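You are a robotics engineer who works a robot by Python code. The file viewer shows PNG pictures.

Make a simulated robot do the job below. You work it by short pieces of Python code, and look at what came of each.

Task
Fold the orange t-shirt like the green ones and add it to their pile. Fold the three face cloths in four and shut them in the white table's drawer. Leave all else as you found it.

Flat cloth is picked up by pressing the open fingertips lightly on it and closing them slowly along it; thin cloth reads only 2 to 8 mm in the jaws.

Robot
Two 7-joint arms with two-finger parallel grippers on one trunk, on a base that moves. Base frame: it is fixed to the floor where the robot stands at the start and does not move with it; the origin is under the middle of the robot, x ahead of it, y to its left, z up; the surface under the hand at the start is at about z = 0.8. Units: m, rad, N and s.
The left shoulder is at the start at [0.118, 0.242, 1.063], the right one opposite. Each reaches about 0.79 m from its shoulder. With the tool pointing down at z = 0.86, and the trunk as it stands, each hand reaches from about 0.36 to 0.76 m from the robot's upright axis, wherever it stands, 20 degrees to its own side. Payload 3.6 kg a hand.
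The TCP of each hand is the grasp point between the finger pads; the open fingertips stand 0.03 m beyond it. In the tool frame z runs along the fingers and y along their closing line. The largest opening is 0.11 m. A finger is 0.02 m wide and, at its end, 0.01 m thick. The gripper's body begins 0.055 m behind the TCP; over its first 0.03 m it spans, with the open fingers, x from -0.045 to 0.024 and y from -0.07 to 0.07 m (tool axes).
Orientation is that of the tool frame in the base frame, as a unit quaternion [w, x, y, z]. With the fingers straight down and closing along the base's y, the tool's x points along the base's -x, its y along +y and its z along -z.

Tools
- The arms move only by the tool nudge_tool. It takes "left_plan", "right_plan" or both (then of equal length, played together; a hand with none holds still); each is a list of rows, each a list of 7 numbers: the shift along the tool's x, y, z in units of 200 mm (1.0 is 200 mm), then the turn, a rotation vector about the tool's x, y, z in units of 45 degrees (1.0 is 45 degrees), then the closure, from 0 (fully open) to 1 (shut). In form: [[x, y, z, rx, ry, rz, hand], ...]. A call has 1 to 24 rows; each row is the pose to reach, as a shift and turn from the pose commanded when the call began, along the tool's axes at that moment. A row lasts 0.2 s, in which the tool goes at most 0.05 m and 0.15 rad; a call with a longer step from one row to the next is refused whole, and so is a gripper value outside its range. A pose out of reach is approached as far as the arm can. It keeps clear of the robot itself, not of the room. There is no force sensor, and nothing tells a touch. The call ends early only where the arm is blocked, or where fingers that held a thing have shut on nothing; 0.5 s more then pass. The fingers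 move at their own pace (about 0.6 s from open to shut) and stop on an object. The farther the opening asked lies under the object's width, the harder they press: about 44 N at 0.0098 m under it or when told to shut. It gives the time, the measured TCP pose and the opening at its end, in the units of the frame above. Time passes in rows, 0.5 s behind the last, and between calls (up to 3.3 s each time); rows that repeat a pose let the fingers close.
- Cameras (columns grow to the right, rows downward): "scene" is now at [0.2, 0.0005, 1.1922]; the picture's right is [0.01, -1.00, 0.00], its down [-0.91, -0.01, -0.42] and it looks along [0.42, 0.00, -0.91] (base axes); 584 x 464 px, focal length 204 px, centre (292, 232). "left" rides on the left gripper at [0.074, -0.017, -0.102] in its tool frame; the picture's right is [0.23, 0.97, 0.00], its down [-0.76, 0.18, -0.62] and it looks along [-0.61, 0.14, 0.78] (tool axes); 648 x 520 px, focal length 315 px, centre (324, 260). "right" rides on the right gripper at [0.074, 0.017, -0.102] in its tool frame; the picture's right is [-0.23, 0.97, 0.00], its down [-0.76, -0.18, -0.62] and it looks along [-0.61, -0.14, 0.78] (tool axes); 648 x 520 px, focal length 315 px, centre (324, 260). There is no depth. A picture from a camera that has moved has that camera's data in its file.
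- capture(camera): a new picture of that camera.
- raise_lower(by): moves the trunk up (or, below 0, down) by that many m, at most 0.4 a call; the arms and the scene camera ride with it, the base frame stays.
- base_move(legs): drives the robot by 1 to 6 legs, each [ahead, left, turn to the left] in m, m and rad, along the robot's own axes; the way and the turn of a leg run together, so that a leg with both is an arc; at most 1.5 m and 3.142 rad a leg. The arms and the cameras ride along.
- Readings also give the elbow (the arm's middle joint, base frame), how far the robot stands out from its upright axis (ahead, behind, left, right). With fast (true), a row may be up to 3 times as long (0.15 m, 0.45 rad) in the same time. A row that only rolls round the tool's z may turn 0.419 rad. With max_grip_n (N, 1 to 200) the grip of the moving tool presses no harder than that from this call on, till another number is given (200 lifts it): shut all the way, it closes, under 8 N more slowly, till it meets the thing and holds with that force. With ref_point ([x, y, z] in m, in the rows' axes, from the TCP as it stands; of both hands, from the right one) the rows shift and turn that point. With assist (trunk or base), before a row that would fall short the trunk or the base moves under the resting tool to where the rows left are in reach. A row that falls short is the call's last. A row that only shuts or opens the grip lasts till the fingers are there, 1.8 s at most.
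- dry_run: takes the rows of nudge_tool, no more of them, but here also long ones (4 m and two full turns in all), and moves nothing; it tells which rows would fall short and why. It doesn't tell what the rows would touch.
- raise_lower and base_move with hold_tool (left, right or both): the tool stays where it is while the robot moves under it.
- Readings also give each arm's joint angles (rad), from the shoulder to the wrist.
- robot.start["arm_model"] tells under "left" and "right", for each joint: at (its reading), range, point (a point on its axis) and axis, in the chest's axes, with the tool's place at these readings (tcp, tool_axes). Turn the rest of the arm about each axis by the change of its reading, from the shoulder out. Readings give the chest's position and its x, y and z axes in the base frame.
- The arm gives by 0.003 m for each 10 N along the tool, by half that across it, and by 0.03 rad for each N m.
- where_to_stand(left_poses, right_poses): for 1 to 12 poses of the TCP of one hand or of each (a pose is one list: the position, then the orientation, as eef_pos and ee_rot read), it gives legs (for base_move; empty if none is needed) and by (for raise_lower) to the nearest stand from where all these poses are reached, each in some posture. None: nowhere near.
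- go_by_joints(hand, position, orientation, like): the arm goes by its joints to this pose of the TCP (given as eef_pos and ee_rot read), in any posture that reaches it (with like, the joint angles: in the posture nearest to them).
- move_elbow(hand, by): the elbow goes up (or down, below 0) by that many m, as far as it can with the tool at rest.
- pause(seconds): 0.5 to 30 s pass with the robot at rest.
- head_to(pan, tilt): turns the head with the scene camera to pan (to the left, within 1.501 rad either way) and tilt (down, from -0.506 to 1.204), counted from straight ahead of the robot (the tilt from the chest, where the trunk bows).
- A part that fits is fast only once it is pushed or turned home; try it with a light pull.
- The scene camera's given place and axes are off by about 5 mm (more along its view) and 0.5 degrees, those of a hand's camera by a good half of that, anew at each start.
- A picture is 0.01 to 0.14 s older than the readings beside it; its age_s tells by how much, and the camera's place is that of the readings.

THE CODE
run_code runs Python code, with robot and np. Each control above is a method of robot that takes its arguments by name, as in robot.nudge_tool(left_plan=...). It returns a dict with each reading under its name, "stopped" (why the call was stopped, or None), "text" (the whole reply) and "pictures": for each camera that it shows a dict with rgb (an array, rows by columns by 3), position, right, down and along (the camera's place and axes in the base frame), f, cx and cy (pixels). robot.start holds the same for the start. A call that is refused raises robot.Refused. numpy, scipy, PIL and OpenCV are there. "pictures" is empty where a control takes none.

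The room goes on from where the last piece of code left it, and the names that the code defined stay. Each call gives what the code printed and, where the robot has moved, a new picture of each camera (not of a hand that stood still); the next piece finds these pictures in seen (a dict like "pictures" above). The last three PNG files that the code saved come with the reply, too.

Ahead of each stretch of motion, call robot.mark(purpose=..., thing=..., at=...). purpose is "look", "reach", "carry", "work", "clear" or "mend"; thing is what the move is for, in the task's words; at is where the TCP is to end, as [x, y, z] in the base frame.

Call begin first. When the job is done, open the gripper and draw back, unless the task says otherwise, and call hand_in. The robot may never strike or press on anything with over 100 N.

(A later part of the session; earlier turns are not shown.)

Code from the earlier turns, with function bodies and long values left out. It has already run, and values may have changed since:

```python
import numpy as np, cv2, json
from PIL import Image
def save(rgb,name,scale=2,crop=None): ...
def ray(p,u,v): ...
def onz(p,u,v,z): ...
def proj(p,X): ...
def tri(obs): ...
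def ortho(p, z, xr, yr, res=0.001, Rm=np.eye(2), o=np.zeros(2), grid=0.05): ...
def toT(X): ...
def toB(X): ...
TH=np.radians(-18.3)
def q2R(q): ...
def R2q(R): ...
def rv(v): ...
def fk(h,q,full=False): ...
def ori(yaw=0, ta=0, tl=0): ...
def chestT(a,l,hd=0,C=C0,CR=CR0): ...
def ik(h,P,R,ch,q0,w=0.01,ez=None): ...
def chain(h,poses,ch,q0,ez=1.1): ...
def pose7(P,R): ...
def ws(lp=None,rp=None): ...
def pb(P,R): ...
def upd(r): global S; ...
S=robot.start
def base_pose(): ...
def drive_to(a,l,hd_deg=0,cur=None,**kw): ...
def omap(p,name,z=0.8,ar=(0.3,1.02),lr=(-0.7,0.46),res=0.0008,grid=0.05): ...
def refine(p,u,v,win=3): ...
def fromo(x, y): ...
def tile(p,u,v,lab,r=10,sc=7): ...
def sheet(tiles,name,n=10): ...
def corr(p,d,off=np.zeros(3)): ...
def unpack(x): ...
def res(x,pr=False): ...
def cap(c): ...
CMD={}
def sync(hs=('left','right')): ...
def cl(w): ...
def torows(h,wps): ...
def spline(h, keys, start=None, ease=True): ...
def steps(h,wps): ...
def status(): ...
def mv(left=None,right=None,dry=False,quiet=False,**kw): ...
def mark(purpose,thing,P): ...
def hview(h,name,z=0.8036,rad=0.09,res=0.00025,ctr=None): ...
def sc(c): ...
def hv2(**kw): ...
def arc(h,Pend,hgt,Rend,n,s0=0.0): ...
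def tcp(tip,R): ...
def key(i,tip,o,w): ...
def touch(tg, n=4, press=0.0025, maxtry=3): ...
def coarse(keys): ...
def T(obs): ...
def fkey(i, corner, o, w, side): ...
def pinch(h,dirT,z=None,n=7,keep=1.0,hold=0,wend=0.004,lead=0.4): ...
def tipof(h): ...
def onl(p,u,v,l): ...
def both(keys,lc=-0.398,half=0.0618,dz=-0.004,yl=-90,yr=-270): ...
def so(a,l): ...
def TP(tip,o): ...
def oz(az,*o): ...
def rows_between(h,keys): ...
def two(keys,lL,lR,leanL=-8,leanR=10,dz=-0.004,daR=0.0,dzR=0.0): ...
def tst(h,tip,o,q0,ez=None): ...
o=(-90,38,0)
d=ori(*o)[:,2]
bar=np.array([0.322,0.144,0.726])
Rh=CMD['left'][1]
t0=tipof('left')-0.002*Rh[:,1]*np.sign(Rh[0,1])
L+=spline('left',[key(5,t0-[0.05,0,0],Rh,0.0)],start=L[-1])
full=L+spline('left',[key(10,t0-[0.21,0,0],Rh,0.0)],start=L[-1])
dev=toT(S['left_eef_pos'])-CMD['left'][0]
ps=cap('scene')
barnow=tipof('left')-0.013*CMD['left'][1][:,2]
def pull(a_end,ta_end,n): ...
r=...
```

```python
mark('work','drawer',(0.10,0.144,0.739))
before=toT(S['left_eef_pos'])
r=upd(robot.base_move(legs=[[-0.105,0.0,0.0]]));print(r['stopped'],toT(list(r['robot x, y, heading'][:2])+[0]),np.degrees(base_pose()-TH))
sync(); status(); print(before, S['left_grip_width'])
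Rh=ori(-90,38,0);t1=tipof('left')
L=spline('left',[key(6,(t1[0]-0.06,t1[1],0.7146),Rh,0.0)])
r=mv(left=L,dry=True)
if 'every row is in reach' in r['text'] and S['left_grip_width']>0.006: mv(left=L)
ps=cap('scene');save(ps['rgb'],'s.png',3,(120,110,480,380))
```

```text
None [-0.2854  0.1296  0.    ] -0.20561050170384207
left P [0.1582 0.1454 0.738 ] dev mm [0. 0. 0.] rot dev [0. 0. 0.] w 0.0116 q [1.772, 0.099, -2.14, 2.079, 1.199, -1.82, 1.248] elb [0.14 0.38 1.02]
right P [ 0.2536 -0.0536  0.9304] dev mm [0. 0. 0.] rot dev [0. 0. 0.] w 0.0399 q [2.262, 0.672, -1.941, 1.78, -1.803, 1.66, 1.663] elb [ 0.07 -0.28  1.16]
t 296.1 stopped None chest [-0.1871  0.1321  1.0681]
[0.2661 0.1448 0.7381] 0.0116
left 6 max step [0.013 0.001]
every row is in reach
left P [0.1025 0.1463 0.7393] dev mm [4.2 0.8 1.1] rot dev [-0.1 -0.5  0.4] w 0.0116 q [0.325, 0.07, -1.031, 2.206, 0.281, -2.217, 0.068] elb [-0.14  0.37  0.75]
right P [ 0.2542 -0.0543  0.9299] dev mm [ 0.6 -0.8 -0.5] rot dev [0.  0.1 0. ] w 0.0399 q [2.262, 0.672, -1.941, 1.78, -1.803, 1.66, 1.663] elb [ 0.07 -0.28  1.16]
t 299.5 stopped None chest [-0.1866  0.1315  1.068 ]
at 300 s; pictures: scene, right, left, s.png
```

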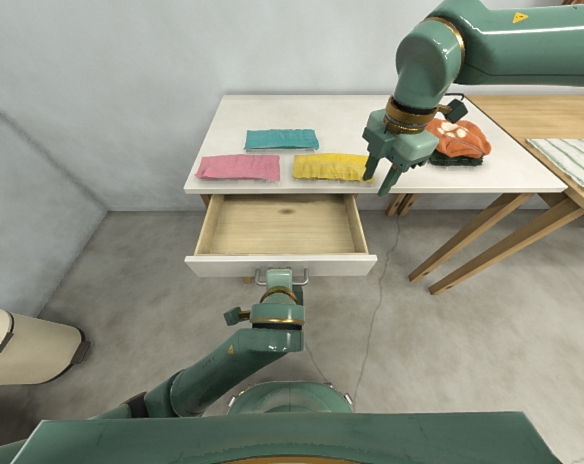

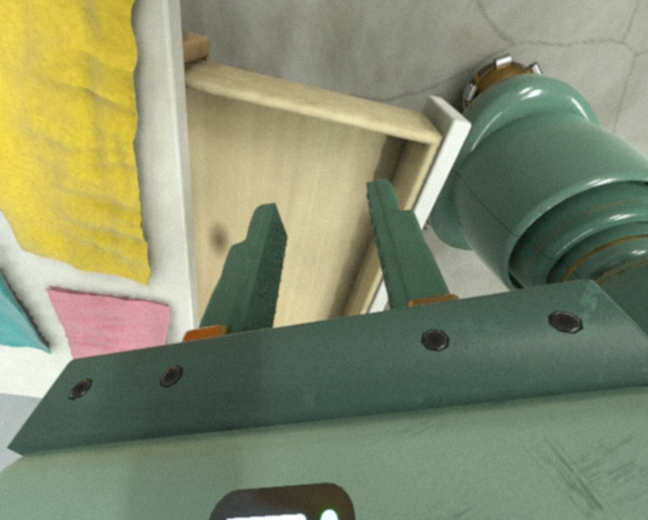

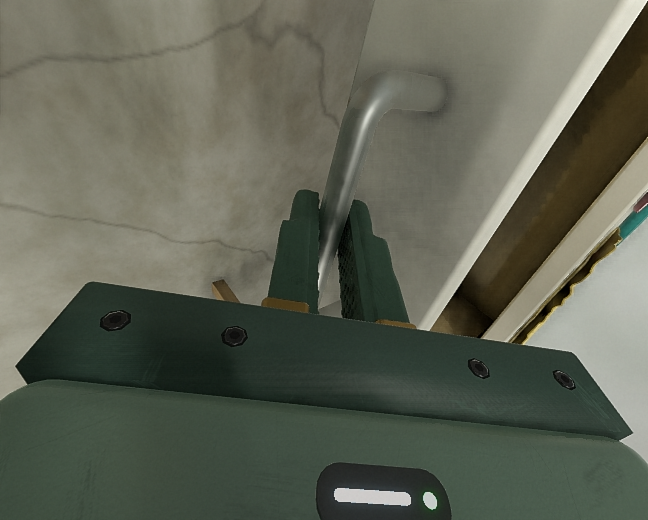

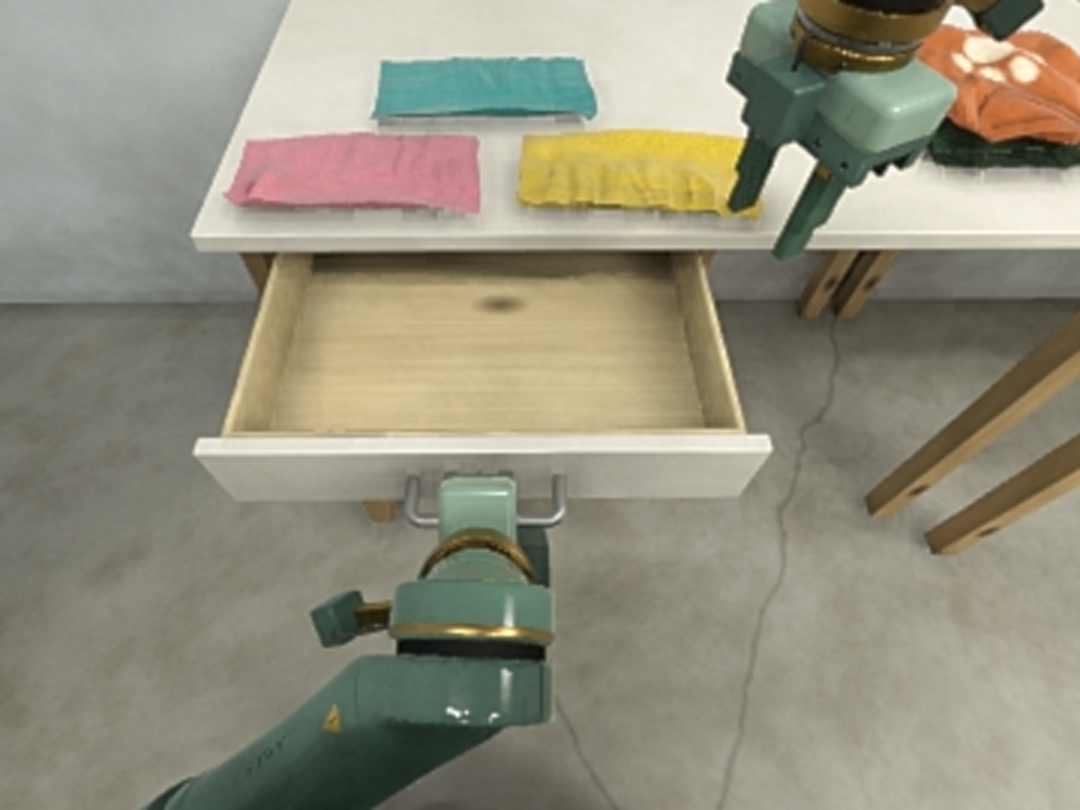

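```python
pr=cap('right')
print('knot',T([(ps,286.5,211.3),(pr,219,236)]))
print('front top right outer',T([(ps,377,260.5),(pr,471,125)]))
print('front top right inner',T([(ps,376,255),(pr,440,97)]))
for nm,(u,v) in dict(floor_front_right=(406,141),wall_top_front_right_in=(434,144)).items():
    print(nm,[np.round(toT(onz(pr,u,v,z)),3) for z in(0.69,0.70,0.76,0.765)])
omap(ps,'m.png',z=0.695,ar=(0.1,0.5),lr=(-0.12,0.42),res=0.0006)
omap(pr,'m2.png',z=0.695,ar=(0.1,0.5),lr=(-0.12,0.42),res=0.0006)
```

```text
knot (array([0.3698, 0.1353, 0.6877]), [array([0.3, 0.5]), array([-1.3,  0.9])])
front top right outer (array([ 0.1497, -0.0786,  0.7653]), [array([-0.6, -0.3]), array([ 1.7, -1.2])])
front top right inner (array([ 0.1751, -0.0894,  0.7457]), [array([-0.5, -0.2]), array([ 1.4, -1.2])])
floor_front_right [array([ 0.174, -0.035,  0.69 ]), array([ 0.177, -0.038,  0.7  ]), array([ 0.194, -0.054,  0.76 ]), array([ 0.195, -0.055,  0.765])]
wall_top_front_right_in [array([ 0.145, -0.038,  0.69 ]), array([ 0.149, -0.041,  0.7  ]), array([ 0.17 , -0.056,  0.76 ]), array([ 0.172, -0.058,  0.765])]
at 300 s; pictures: m.png, m2.png
```

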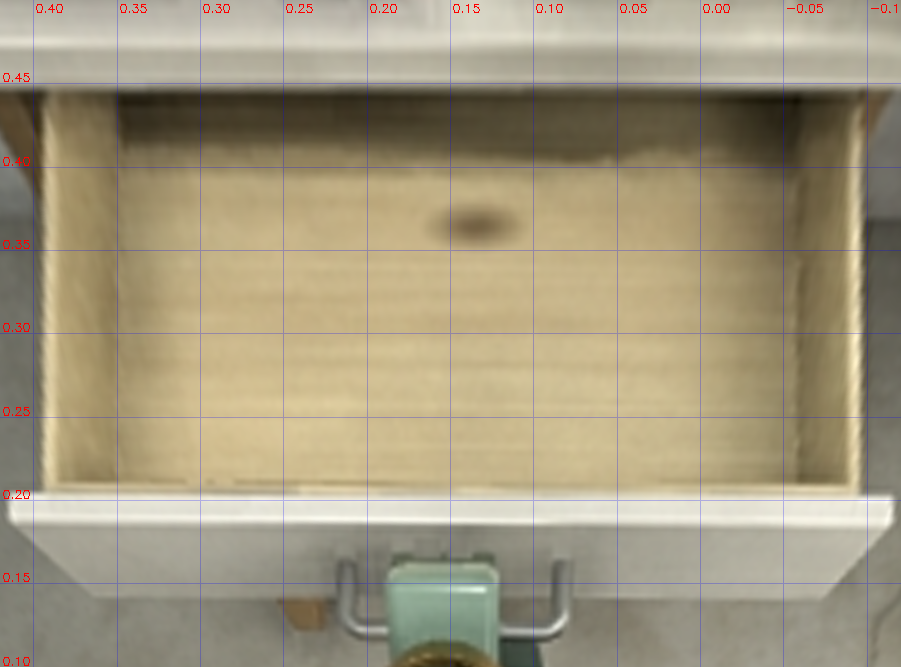

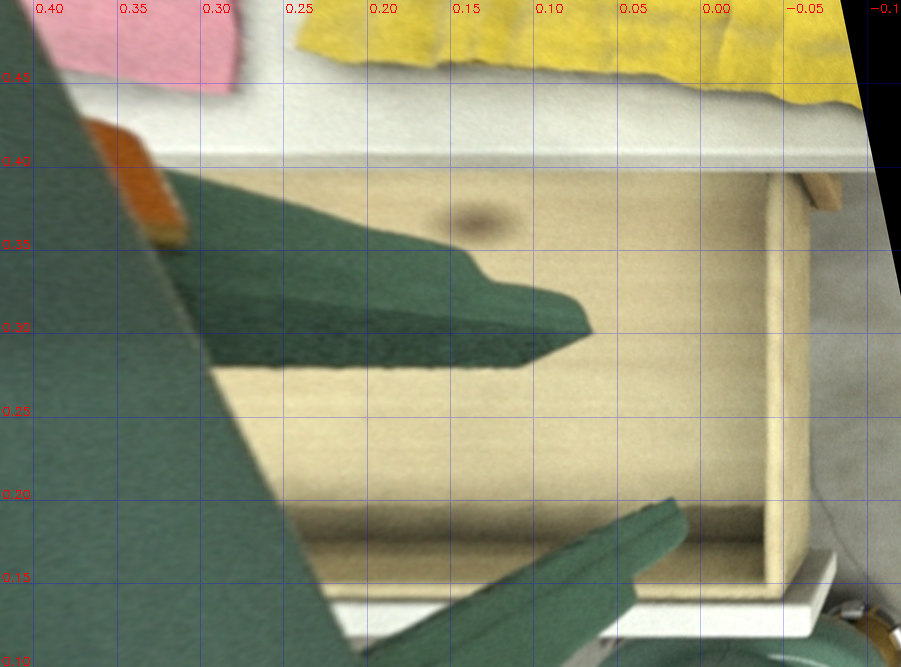

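```python
t1=tipof('left');print(t1)
for dx,ta in[(0.04,38),(0.04,25),(0.035,15)]:
    R_=ori(-90,ta,0);b=t1-0.013*CMD['left'][1][:,2]-[dx,0,0]
    L=spline('left',[key(5,b+0.013*R_[:,2],R_,0.0)]);print(dx,ta)
    r=mv(left=L,dry=True)
```

```text
[0.1168 0.1455 0.7146]
0.04 38
left 5 max step [0.01 0.  ]
left hand would fall short: row 1, 2, 3, 4, 5 (row 1: the arm would meet the robot's body; short by 0.005 m and 0.0 rad; the last pose is in reach with the trunk moved by 0.1 m; with assist the robot looks for a place from which the rows are in reach)
0.04 25
left 5 max step [0.01  0.045]
left hand would fall short: row 2, 3, 4, 5 (row 2: the arm would meet the robot's body; short by 0.004 m and 0.017 rad; the last pose is in reach with the trunk moved by 0.05 m; with assist the robot looks for a place from which the rows are in reach)
0.035 15
left 5 max step [0.008 0.08 ]
every row is in reach
at 300 s; pictures: scene
```

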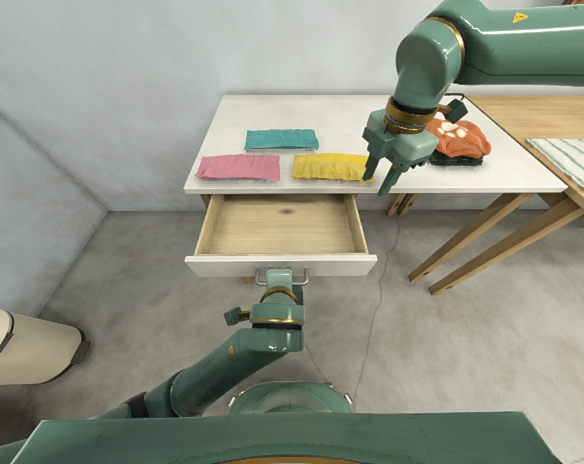

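```python
mark('work','drawer',(0.07,0.145,0.74))
R_=ori(-90,15,0);b=t1-0.013*CMD['left'][1][:,2]-[0.035,0,0]
L=spline('left',[key(1,t1-[0.003,0,0],(-90,35,0),0.006),key(6,b+0.013*R_[:,2],R_,0.006)])
r=mv(left=L,dry=True)
if 'every row is in reach' in r['text']:
    mv(left=L)
    tb=tipof('left')
    L=spline('left',[key(2,tb+[0.002,0,0.004],R_,0.026),key(5,tb+[-0.003,0,0.07],(-90,10,0),0.034),key(9,(0.14,0.15,0.86),(-70,6,0),0.04),key(16,(0.25,0.15,0.89),(-20,4,0),0.044)])
    r=mv(left=L,dry=True)
    ps=cap('scene');save(ps['rgb'],'s.png',3,(120,110,480,380))
```

```text
left 6 max step [0.007 0.07 ]
left hand would fall short: row 4 (row 4: the arm would meet the robot's body; short by 0.006 m and 0.052 rad; another posture of the arm reaches the last pose; with assist the robot looks for a place from which the rows are in reach)
at 300 s; pictures: scene
```

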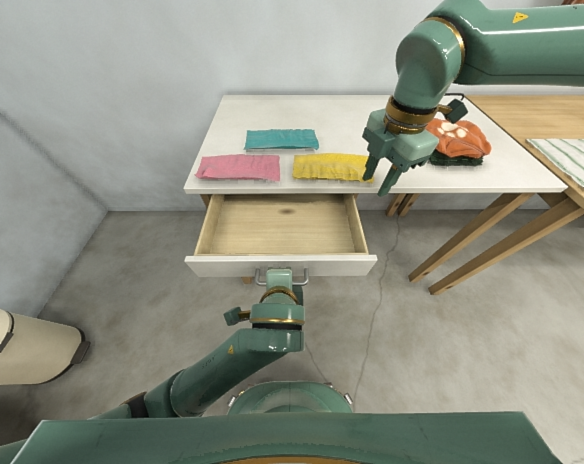

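```python
b0=t1-0.013*CMD['left'][1][:,2]
def pv(seq,w=0.006):
    out=[]
    for dx,ta in seq:
        R=ori(-90,ta,0);out.append((b0-[dx,0,0]-0.017*R[:,2],R,cl(w)))
    return out
L=pv([(0.002,33),(0.008,27),(0.016,21),(0.025,16),(0.032,13),(0.036,12)])
r=mv(left=L,dry=True)
if 'every row is in reach' in r['text']:
    mv(left=L)
    tb=tipof('left');R_=CMD['left'][1]
    L=spline('left',[key(2,tb+[0.002,0,0.004],R_,0.026),key(5,tb+[0.002,0,0.07],(-90,6,0),0.034),key(9,(0.15,0.15,0.86),(-70,4,0),0.04),key(16,(0.25,0.15,0.89),(-20,4,0),0.044)])
    r=mv(left=L,dry=True)
    ps=cap('scene');save(ps['rgb'],'s.png',3,(120,110,480,380))
```

```text
left 6 max step [0.008 0.105]
left hand would fall short: row 3 (row 3: the arm would meet the robot's body; short by 0.006 m and 0.087 rad; another posture of the arm reaches the last pose; with assist the robot looks for a place from which the rows are in reach)
at 300 s; pictures: scene
```

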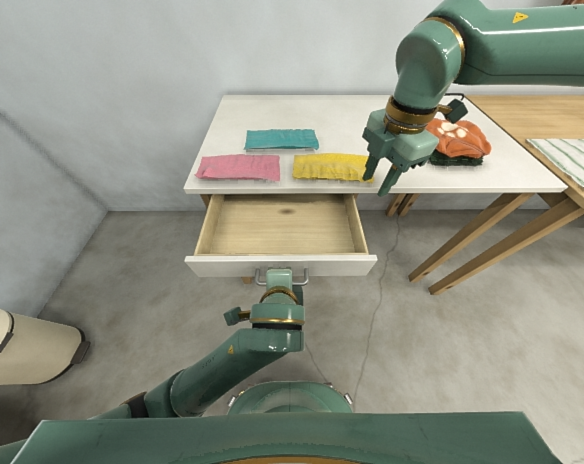

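```python
mark('work','drawer',(0.07,0.145,0.74))
before=toT(S['left_eef_pos'])
r=upd(robot.base_move(legs=[[-0.03,0.0,0.0]]));print(r['stopped'],toT(list(r['robot x, y, heading'][:2])+[0]),np.degrees(base_pose()-TH))
sync(); status(); print(before)
tb=tipof('left');R_=CMD['left'][1]
L=spline('left',[key(2,tb+[0.001,0,0.001],R_,0.026),key(4,tb+[-0.006,0,0.028],(-90,30,0),0.034),key(7,tb+[0.005,0,0.10],(-90,15,0),0.036),key(11,(0.15,0.15,0.88),(-70,6,0),0.04),key(18,(0.215,0.14,0.89),(-20,6,0),0.044)])
r=mv(left=L,dry=True)
ps=cap('scene');save(ps['rgb'],'s.png',3,(120,110,480,380))
```

```text
None [-0.3109  0.1344  0.    ] -0.20561050170384207
left P [0.068  0.1466 0.7394] dev mm [0. 0. 0.] rot dev [0. 0. 0.] w 0.0116 q [0.318, 0.068, -1.031, 2.21, 0.284, -2.225, 0.068] elb [-0.17  0.37  0.75]
right P [ 0.2227 -0.054   0.9304] dev mm [0. 0. 0.] rot dev [0. 0. 0.] w 0.0399 q [2.264, 0.672, -1.941, 1.782, -1.803, 1.66, 1.663] elb [ 0.04 -0.28  1.16]
t 300.6 stopped None chest [-0.218   0.1317  1.0682]
[0.1025 0.1463 0.7393]
left 18 max step [0.028 0.125]
left hand would fall short: row 5, 6, 7, 8, 9, 10, 11, 12, 13, 14, 15, 16, 17, 18 (row 5: the arm would meet the robot's body; short by 0.022 m and 0.087 rad; another posture of the arm reaches the last pose; with assist the robot looks for a place from which the rows are in reach)
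at 301 s; pictures: scene, right, left, s.png
```

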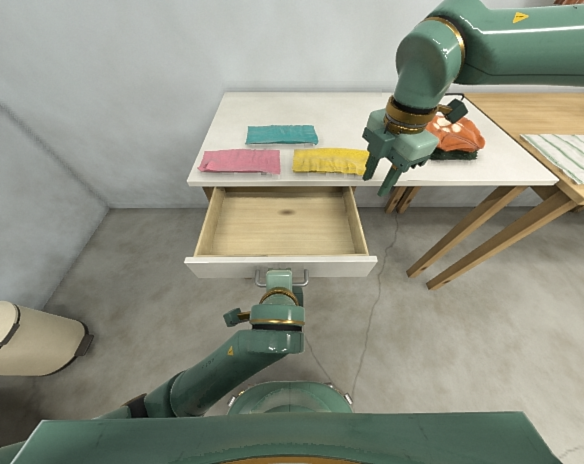

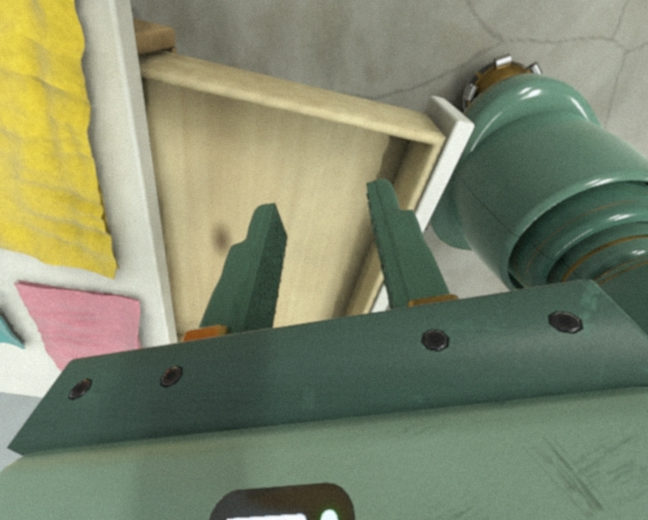

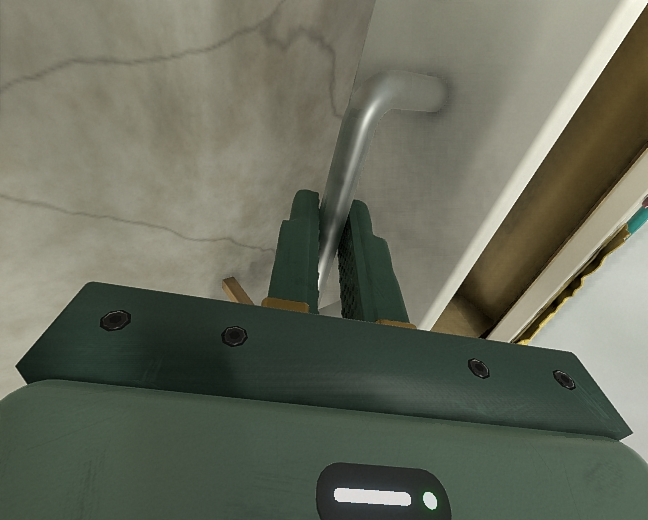

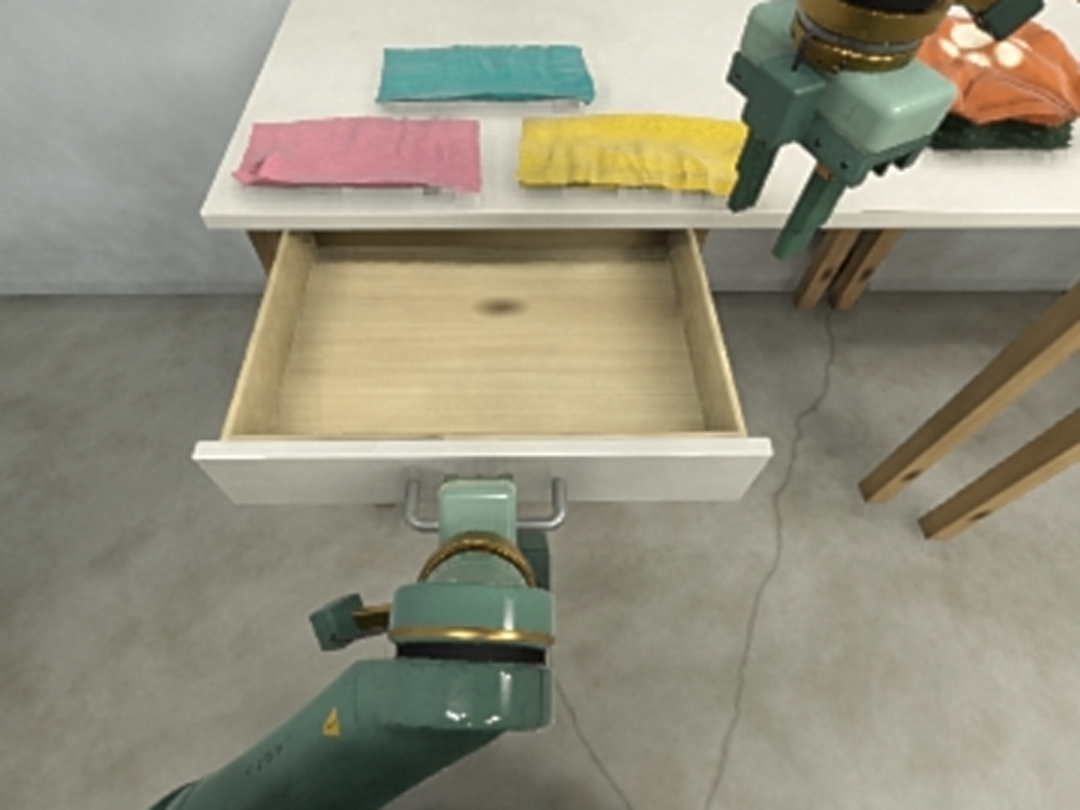

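```python
print(tb)
cands={
'a':[key(2,tb+[0.001,0,0.001],R_,0.026),key(5,tb+[0.002,0.005,0.028],(-90,22,0),0.03),key(9,tb+[0.01,0.03,0.085],(-90,8,0),0.036),key(13,(0.16,0.19,0.85),(-75,4,0),0.04),key(20,(0.25,0.16,0.89),(-25,6,0),0.044)],
'b':[key(2,tb+[0.001,0,0.001],R_,0.026),key(5,tb+[-0.002,0.015,0.028],(-90,26,-6),0.03),key(9,tb+[0.01,0.06,0.085],(-90,14,-12),0.036),key(13,(0.17,0.21,0.85),(-75,8,-8),0.04),key(20,(0.25,0.16,0.89),(-25,6,0),0.044)],
'c':[key(2,tb+[0.001,0,0.001],R_,0.026),key(5,tb+[0.004,0.0,0.03],(-90,22,0),0.03),key(8,tb+[0.014,0.01,0.075],(-90,10,0),0.036),key(12,(0.19,0.17,0.82),(-85,8,0),0.04),key(20,(0.25,0.16,0.89),(-25,6,0),0.044)]}
for k,v in cands.items():
    print(k);r=mv(left=spline('left',v),dry=True)
```

```text
[0.0865 0.1466 0.7158]
a
left 20 max step [0.023 0.125]
every row is in reach
b
left 20 max step [0.026 0.125]
every row is in reach
c
left 20 max step [0.029 0.131]
every row is in reach
at 301 s; pictures: scene
```

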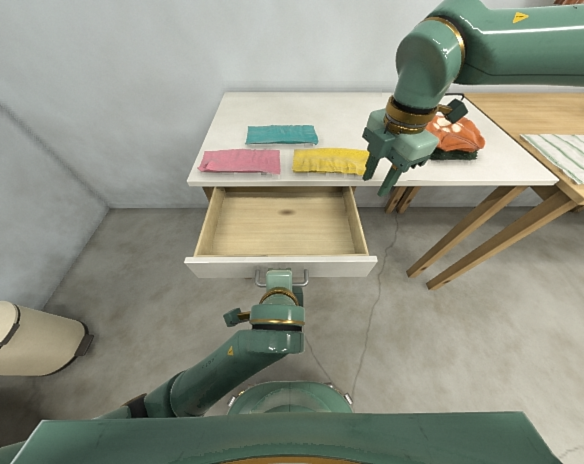

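```python
mark('clear','drawer',(0.22,0.16,0.92))
L=spline('left',[key(2,tb+[-0.001,0,0.001],R_,0.022),key(5,tb+[-0.003,0.005,0.028],(-90,21,0),0.022),key(9,tb+[0.003,0.03,0.085],(-90,7,0),0.026),key(13,(0.15,0.19,0.86),(-72,4,0),0.04),key(20,(0.22,0.17,0.89),(-22,6,0),0.044)])
R=spline('right',[key(20,(0.29,0.01,0.895),(-195,-2,0),0.044)])
r=mv(left=L,right=R,dry=True)
if 'every row is in reach' in r['text']:
    mv(left=L,right=R)
```

```text
left 20 max step [0.025 0.125]
right 20 max step [0.006 0.044]
every row is in reach
left P [0.0693 0.1485 0.7524] dev mm [-147.6  -21.5 -167.4] rot dev [ 20.5 -20.1 -65.3] w 0.0221 q [0.253, -0.098, -0.864, 2.222, 0.445, -2.423, -0.035] elb [-0.19  0.32  0.75]
right P [ 0.233  -0.0446  0.9299] dev mm [-58.1 -54.6   4.9] rot dev [  0.3  -3.1 -40.5] w 0.0399 q [2.251, 0.627, -1.941, 1.719, -1.78, 1.66, 1.471] elb [ 0.05 -0.27  1.16]
t 302.1 stopped None chest [-0.2174  0.1318  1.0678]
at 302 s; pictures: scene, right, left
```

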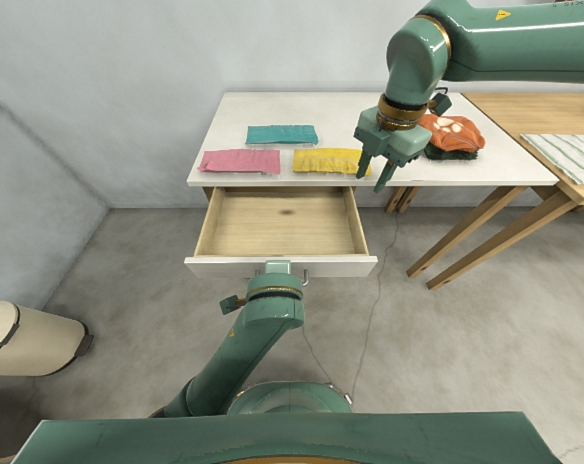

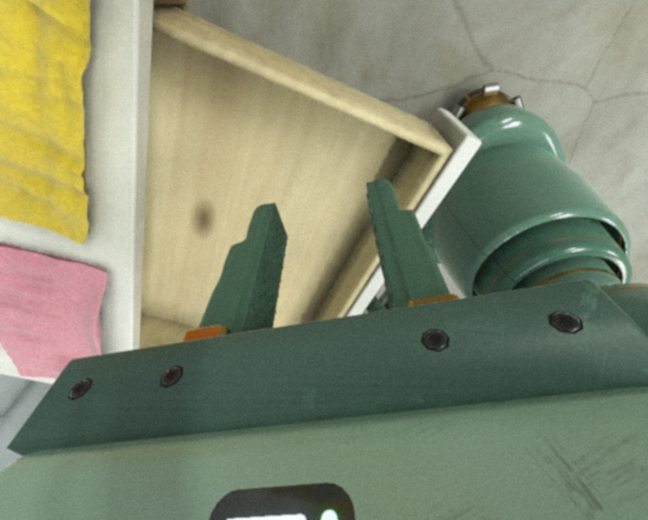

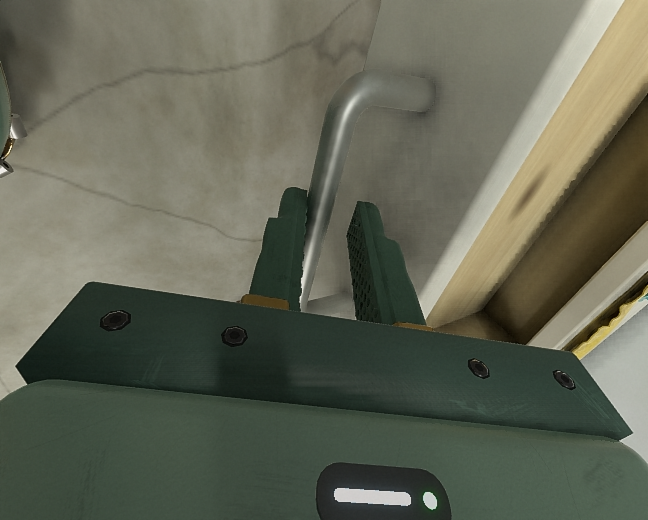

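```python
print(S['text'][:900])
CMD['left']=(CMD['left'][0],CMD['left'][1],cl(0.022));CMD['right']=(CMD['right'][0],CMD['right'][1],cl(0.04));sync();status()
tb=tipof('left');print(tb, CMD['left'][1][:,2])
```

```text
time: 302.1
left_eef_pos: [0.1124, 0.1192, 0.7524]
left_ee_rot: [0.202, 0.785, 0.567, 0.146]
left_grip_width: 0.0221
left_joint angles: [0.253, -0.098, -0.864, 2.222, 0.445, -2.423, -0.035]
left_elbow: [-0.0761, 0.3631, 0.754]
left hand out of reach, approached as far as the arm can: row 4 (row 4: the arm would meet the robot's body; short by 0.005 m and 0.035 rad)
right_eef_pos: [0.2072, -0.1155, 0.9299]
right_ee_rot: [-0.008, 0.8, -0.6, 0.01]
right_grip_width: 0.0399
right_joint angles: [2.251, 0.627, -1.941, 1.719, -1.78, 1.66, 1.471]
right_elbow: [-0.0372, -0.274, 1.1591]
left joints allow a turn about the tool's z of: [4.189, 0.0]
right joints allow a turn about the tool's z of: [1.571, -4.363]
trunk travel left (down, up): [-0.181, 0.582]
robot x, y, heading: [-0.2528, 0.2251, -0.327]
stands out: [0.61, 0.29, 0.3, 0.48]
chest position: [-0.165, 0.1934, 1.0678]
chest axes: [[0.912, 
left P [0.0693 0.1485 0.7524] dev mm [0. 0. 0.] rot dev [0. 0. 0.] w 0.0221 q [0.253, -0.098, -0.864, 2.222, 0.445, -2.423, -0.035] elb [-0.19  0.32  0.75]
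right P [ 0.233  -0.0446  0.9299] dev mm [0. 0. 0.] rot dev [0. 0. 0.] w 0.0399 q [2.251, 0.627, -1.941, 1.719, -1.78, 1.66, 1.471] elb [ 0.05 -0.27  1.16]
t 302.1 stopped None chest [-0.2174  0.1318  1.0678]
[0.0838 0.1485 0.7261] [ 0.4828 -0.     -0.8757]
at 302 s; pictures: none, as the robot has not moved
```

```python
mark('mend','drawer',tuple(CMD['left'][0]))
r=upd(robot.move_elbow(hand='left',by=0.27));print(r['text'][:600]);sync(('left',));status()
tb=tipof('left');R_=CMD['left'][1]
L=spline('left',[key(3,tb+[0.0,0.005,0.025],(-90,17,0),0.022),key(6,tb+[0.006,0.02,0.075],(-90,6,0),0.026),key(10,(0.15,0.19,0.86),(-72,4,0),0.04),key(17,(0.22,0.17,0.89),(-22,6,0),0.044)])
R=spline('right',[key(17,(0.29,0.01,0.895),(-195,-2,0),0.044)])
r=mv(left=L,right=R,dry=True)
```

```text
time: 304.5
left_eef_pos: [0.1101, 0.1183, 0.7513]
left_ee_rot: [0.201, 0.785, 0.569, 0.143]
left_grip_width: 0.0224
left_joint angles: [1.714, 0.131, -2.021, 2.22, 1.393, -1.937, 1.295]
left_elbow: [0.2259, 0.3329, 1.0089]
right_eef_pos: [0.2074, -0.1156, 0.9294]
right_ee_rot: [-0.008, 0.8, -0.6, 0.01]
right_grip_width: 0.0399
right_joint angles: [2.25, 0.627, -1.943, 1.717, -1.78, 1.658, 1.471]
right_elbow: [-0.0372, -0.274, 1.1591]
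trunk travel left (down, up): [-0.181, 0.582]
robot x, y, heading: [-0.2528, 0.2251, -0.327]
stands out: [0.61, 0.29, 0.33, 0.48]
chest position: [-0.1652, 0.193
left P [0.0674 0.1469 0.7513] dev mm [0. 0. 0.] rot dev [0. 0. 0.] w 0.0224 q [1.714, 0.131, -2.021, 2.22, 1.393, -1.937, 1.295] elb [0.11 0.39 1.01]
right P [ 0.2332 -0.0446  0.9294] dev mm [ 0.2 -0.  -0.5] rot dev [0. 0. 0.] w 0.0399 q [2.25, 0.627, -1.943, 1.717, -1.78, 1.658, 1.471] elb [ 0.05 -0.27  1.16]
t 304.5 stopped None chest [-0.2176  0.1317  1.0683]
left 17 max step [0.026 0.125]
right 17 max step [0.006 0.042]
every row is in reach
at 304 s; pictures: scene
```

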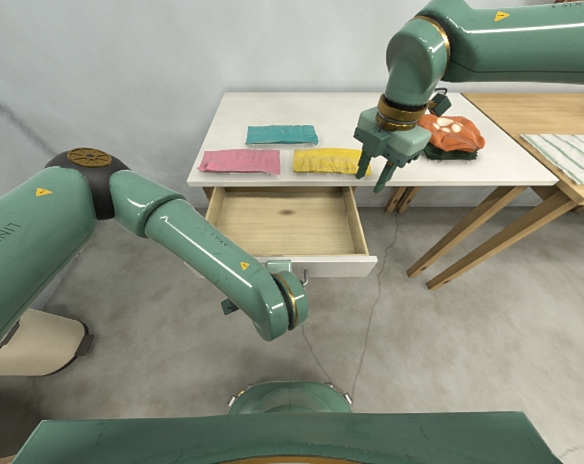

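```python
_mv0=mv
def mv(left=None,right=None,dry=False,quiet=False,**kw):
    r=_mv0(left=left,right=right,dry=dry,quiet=quiet,**kw)
    if not dry and 'out of reach' in r['text']:
        print('FELL SHORT',[x for x in r['text'].split('\n') if 'out of reach' in x])
        for h,w in(('left',left),('right',right)):
            if w:
                sync((h,))
                if CMD[h][2]<0.99: CMD[h]=(CMD[h][0],CMD[h][1],cl(S[h+'_grip_width']))
    return r
def ok(r): return 'every row is in reach' in r['text']
def fine(): return S['stopped'] is None and 'out of reach' not in S['text']
mark('clear','drawer',(0.22,0.17,0.92))
mv(left=L,right=R)
ps=cap('scene');omap(ps,'m.png',z=0.804,ar=(0.32,0.72),lr=(-0.2,0.45),res=0.0006)
```

```text
left P [0.2176 0.1709 0.9236] dev mm [0.7 0.9 3.8] rot dev [ 0.2 -0.5 -0. ] w 0.0432 q [2.168, 0.304, -1.815, 1.674, 2.244, -1.648, 1.445] elb [0.09 0.44 1.15]
right P [0.2911 0.0102 0.9246] dev mm [ 0.1  0.2 -0.4] rot dev [0.1 0.2 0.2] w 0.0429 q [2.178, 0.337, -1.96, 1.293, -1.686, 1.716, 0.59] elb [ 0.09 -0.19  1.15]
t 308.4 stopped None chest [-0.2174  0.1318  1.0685]
at 308 s; pictures: scene, right, left, m.png
```

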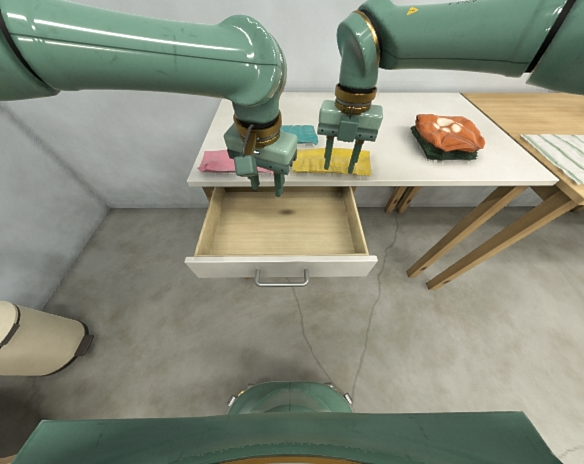

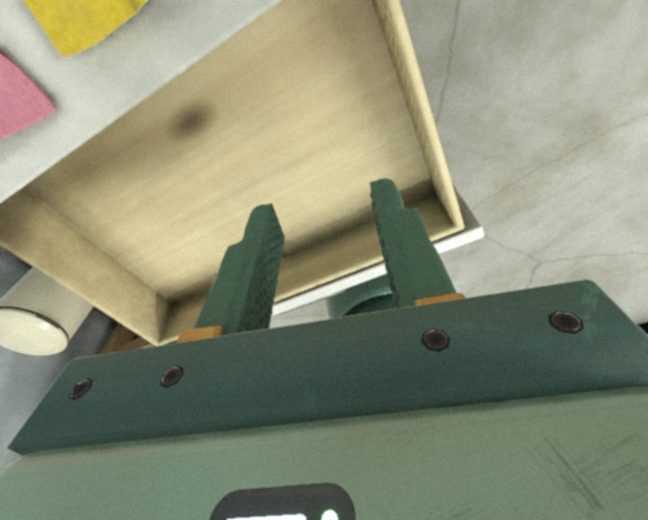

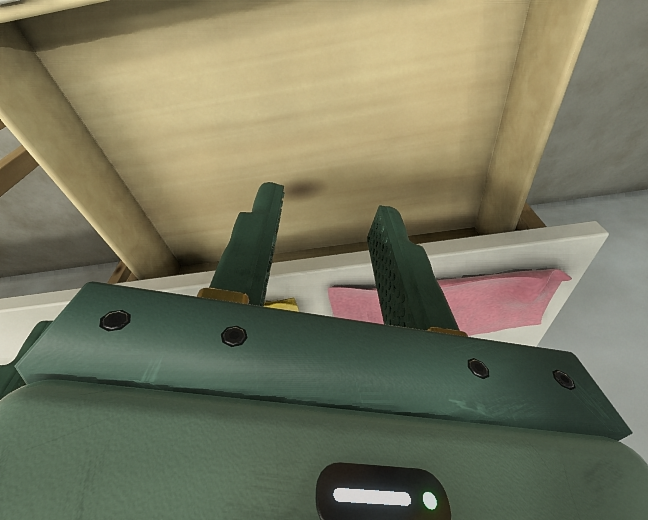

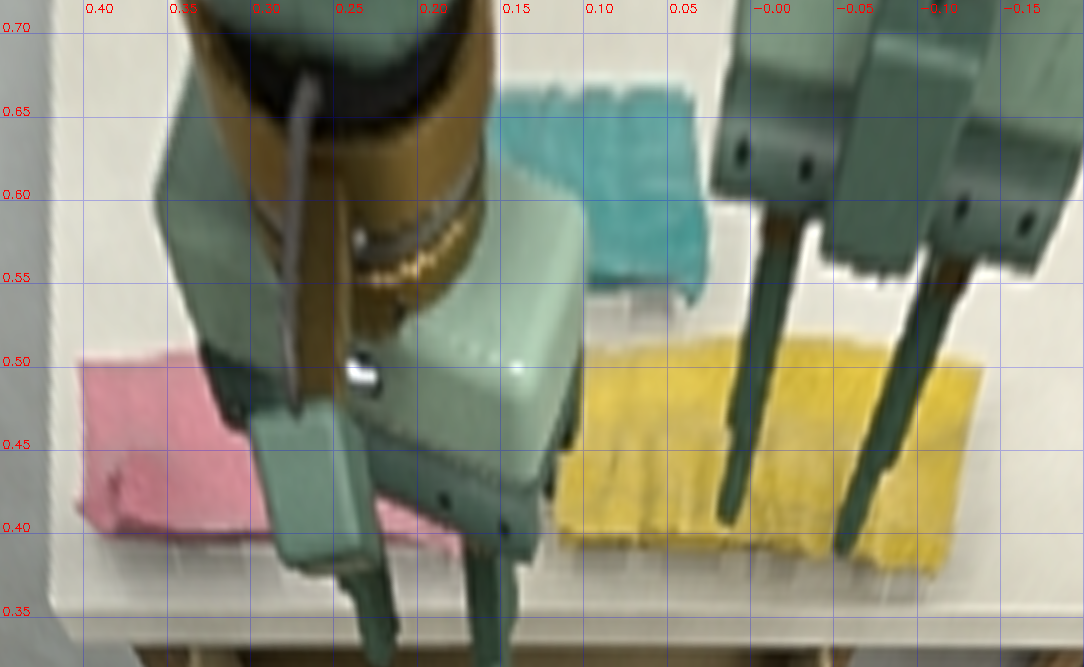

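```python
def basep(): return toT(list(S['robot x, y, heading'][:2])+[0])
def pair(c,z,psi,ta=0,half=0.049,lnL=9,lnR=7,w=0.0,dz=-0.004):
    # psi: 0 = left hand near, right hand far; -90 = side by side. ta: both fingers tilt toward +a
    Rz=rv([0,0,np.radians(psi)]);Ry=rv([0,-np.radians(ta),0]);u=Rz@np.array([1.0,0,0])
    c=np.array([c[0],c[1],z])
    RL=Ry@Rz@ori(0,lnL,0);RR=Ry@Rz@ori(-180,-lnR,0)
    return (c-half*u,RL,w),(c+half*u+[0,0,dz],RR,w)
def pairs(keys,**kw):
    KL=[];KR=[]
    for i,c,z,psi,ta,w in keys:
        l,r=pair(c,z,psi,ta,w=w,**kw);KL.append(key(i,*l));KR.append(key(i,*r))
    return spline('left',KL),spline('right',KR)
b=basep()
for rel in[(0.585,-0.035),(0.57,-0.02),(0.60,-0.04)]:
    c=b[:2]+rel;c2=b[:2]+[0.53,-0.01]
    L,R=pairs([(3,c,0.85,-5,0,0.04),(5,c,0.80,-5,0,0.04),(8,c,0.93,-10,0,0.04),(12,c-[0.02,0],0.935,-50,0,0.04),(16,c2,0.93,-90,0,0.04),(19,c2,0.80,-90,6,0.04),(22,c2-[0.14,0],0.708,-90,6,0.04),(24,c2-[0.165,0],0.712,-90,2,0.04)])
    print(rel);r=mv(left=L,right=R,dry=True)
```

```text
(0.585, -0.035)
left 24 max step [0.073 0.175]
right 24 max step [0.073 0.175]
every row is in reach
(0.57, -0.02)
left 24 max step [0.073 0.175]
right 24 max step [0.073 0.175]
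every row is in reach
(0.6, -0.04)
left 24 max step [0.073 0.175]
right 24 max step [0.073 0.175]
every row is in reach
at 308 s; pictures: scene
```

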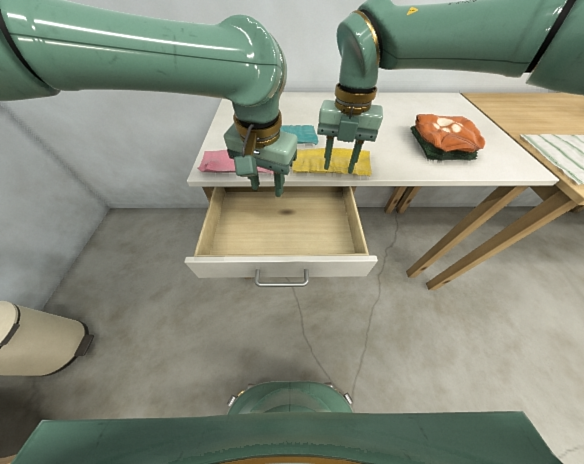

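```python
for rel,dl in[((0.62,-0.04),0.02),((0.63,-0.05),0.02),((0.615,-0.03),0.02)]:
    c=b[:2]+rel;c2=np.array([c[0]-0.453+0.33,c[1]+dl])
    L,R=pairs([(3,c,0.85,-5,0,0.04),(5,c,0.80,-5,0,0.04),(8,c-[0.01,0],0.93,-10,0,0.04),(12,c-[0.06,0],0.935,-50,0,0.04),(16,c2,0.93,-90,0,0.04),(19,c2,0.80,-90,6,0.04),(22,c2-[0.135,0],0.708,-90,6,0.04),(24,c2-[0.16,0],0.712,-90,2,0.04)])
    print(rel);r=mv(left=L,right=R,dry=True)
```

```text
(0.62, -0.04)
left 24 max step [0.071 0.175]
right 24 max step [0.071 0.175]
left hand would fall short: row 3, 6 (row 3: the arm would meet the other arm; short by 0.015 m and 0.052 rad; another posture of the arm reaches the last pose; with assist the robot looks for a place from which the rows are in reach)
right hand would fall short: row 3, 4, 5, 6, 7, 8 (row 3: the arm is stretched; short by 0.015 m and 0.035 rad; another posture of the arm reaches the last pose; with assist the robot looks for a place from which the rows are in reach)
(0.63, -0.05)
left 24 max step [0.071 0.175]
right 24 max step [0.071 0.175]
left hand would fall short: row 3, 7, 8 (row 3: the arm would meet the other arm; short by 0.015 m and 0.052 rad; another posture of the arm reaches the last pose; with assist the robot looks for a place from which the rows are in reach)
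right hand would fall short: row 3, 4, 5, 6, 7, 8, 9 (row 3: the arm is stretched; short by 0.022 m and 0.035 rad; another posture of the arm reaches the last pose; with assist the robot looks for a place from which the rows are in reach)
(0.615, -0.03)
left 24 max step [0.071 0.175]
right 24 max step [0.071 0.175]
right hand would fall short: row 3, 4, 5, 6, 7, 8 (row 3: the arm is stretched; short by 0.014 m and 0.035 rad; another posture of the arm reaches the last pose; with assist the robot looks for a place from which the rows are in reach)
at 308 s; pictures: scene
```

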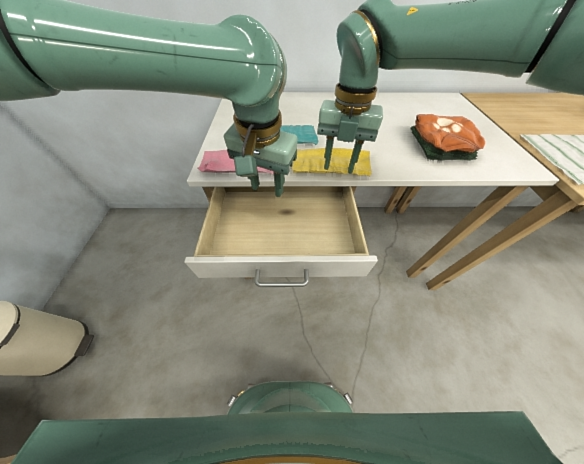

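```python
mark('reach','yellow face cloth',(0.405,-0.004,0.87))
drive_to(-0.122,0.02,0); sync()
ps=cap('scene');pl=cap('left');pr=cap('right')
omap(pl,'l.png',z=0.806,ar=(0.34,0.58),lr=(-0.17,0.15),res=0.0004,grid=0.02);omap(pr,'r.png',z=0.802,ar=(0.34,0.58),lr=(-0.17,0.15),res=0.0004,grid=0.02)
```

```text
stopped None pos [-0.1285  0.0166  0.    ] hd 0.06072282300246481
at 312 s; pictures: scene, right, left, l.png, r.png
```

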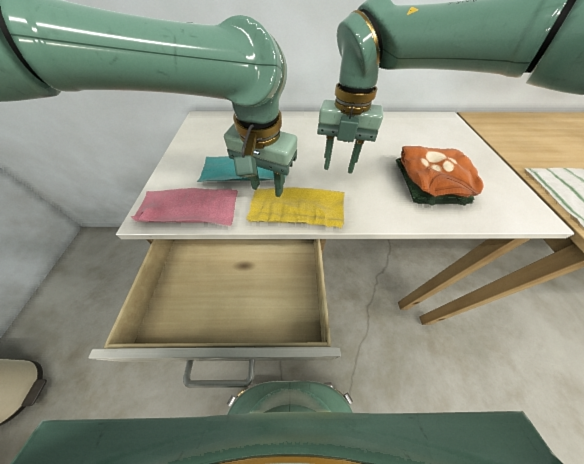

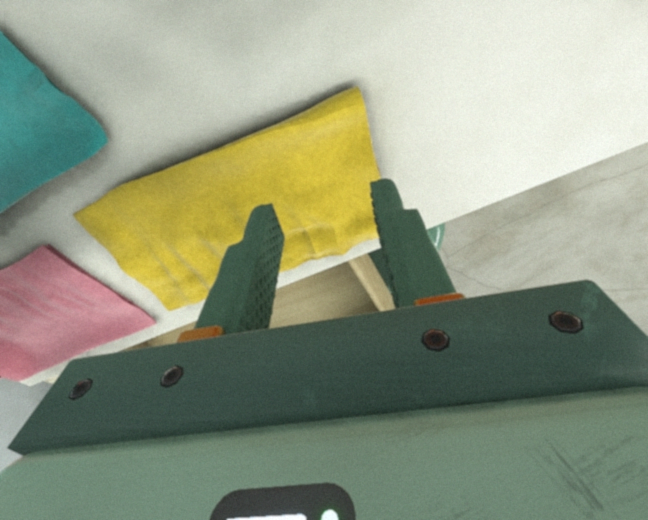

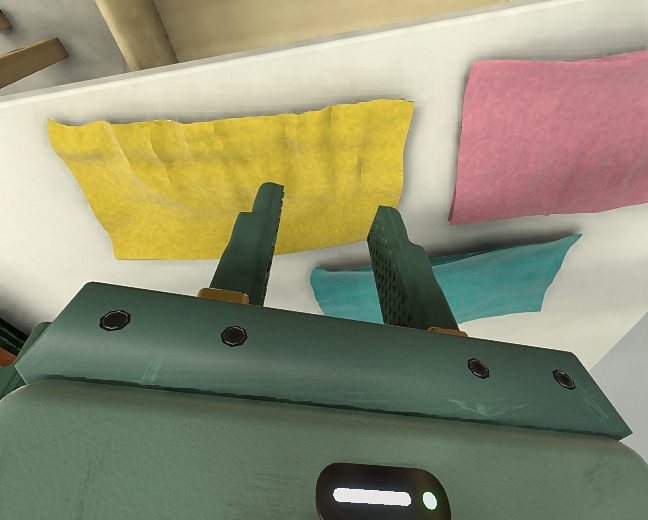

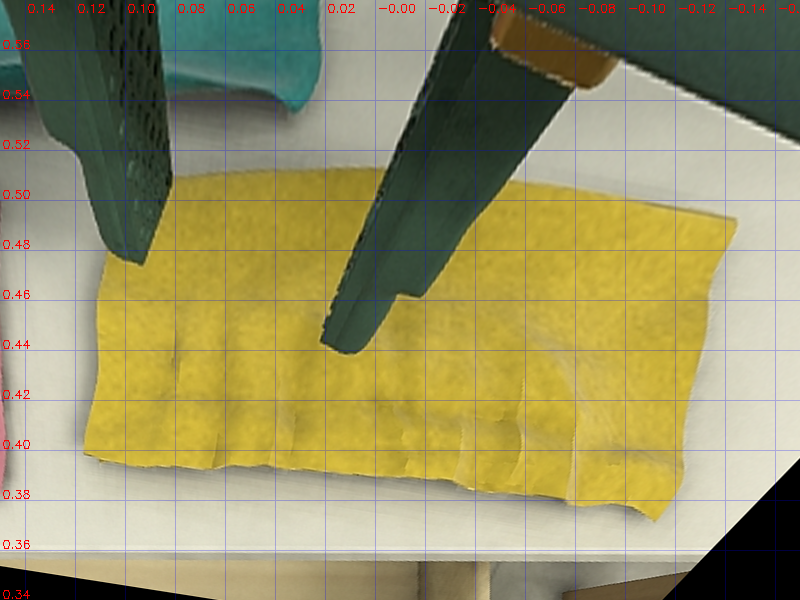

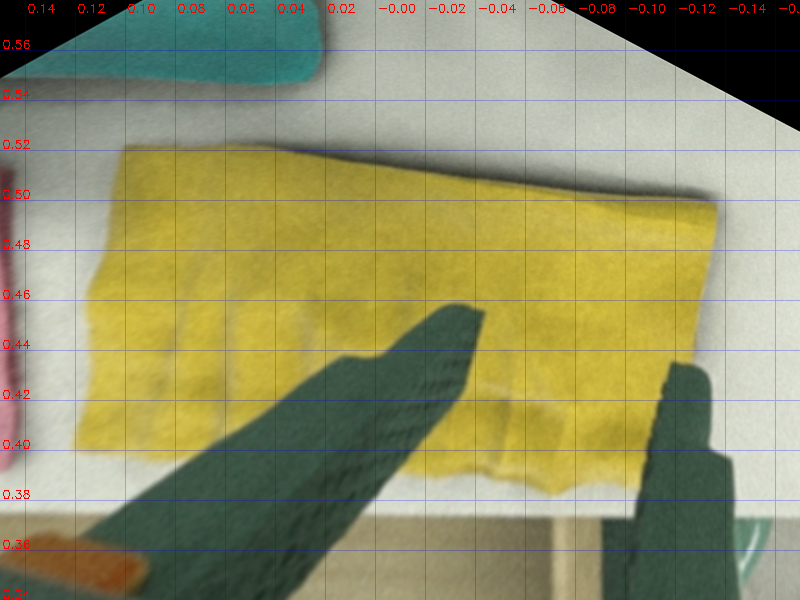

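```python
oL=rv([0,0,np.radians(-5.5)])@ori(0,9,0);oR=rv([0,0,np.radians(-5.5)])@ori(-180,-7,0)
pL=np.array([0.405,-0.003]);pR=np.array([0.503,-0.017])
L=spline('left',[key(6,(*(pL+[-0.004,0.006]),0.85),oL,0.044),key(9,(*pL,0.809),oL,0.044)])
R=spline('right',[key(6,(*(pR+[0.004,-0.008]),0.847),oR,0.044),key(9,(*pR,0.806),oR,0.044)])
L+=spline('left',[key(2,(*pL,0.8012),oL,0.044)],start=L[-1]); R+=spline('right',[key(2,(*pR,0.798),oR,0.044)],start=R[-1])
r=mv(left=L,right=R,dry=True)
if ok(r):
    mv(left=L,right=R)
    pl=cap('left');pr=cap('right')
    a_=hview('left',None,z=0.804,rad=0.14,res=0.0004);b_=hview('right',None,z=0.801,rad=0.14,res=0.0004)
    Image.fromarray(np.vstack([a_[200:500,:699],b_[200:500,:699]])).resize((1398,1200)).save('h.png')
```

```text
left 11 max step [0.017 0.048]
right 11 max step [0.02 0.03]
every row is in reach
left P [ 0.4    -0.0028  0.8331] dev mm [-0.3 -0.3  2.3] rot dev [-0.2  0.1 -0.1] w 0.0432 q [2.025, 0.119, -1.922, 1.593, 1.995, -1.424, 1.778] elb [0.3  0.27 1.11]
right P [ 0.5061 -0.0174  0.83  ] dev mm [-0.5 -0.   2.2] rot dev [-0.3 -0.2  0.1] w 0.0429 q [1.918, -0.033, -1.984, 0.757, -1.649, 1.712, 0.291] elb [ 0.3  -0.19  1.07]
t 315.0 stopped None chest [-0.03    0.0156  1.0688]
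at 315 s; pictures: scene, right, left, h.png
```

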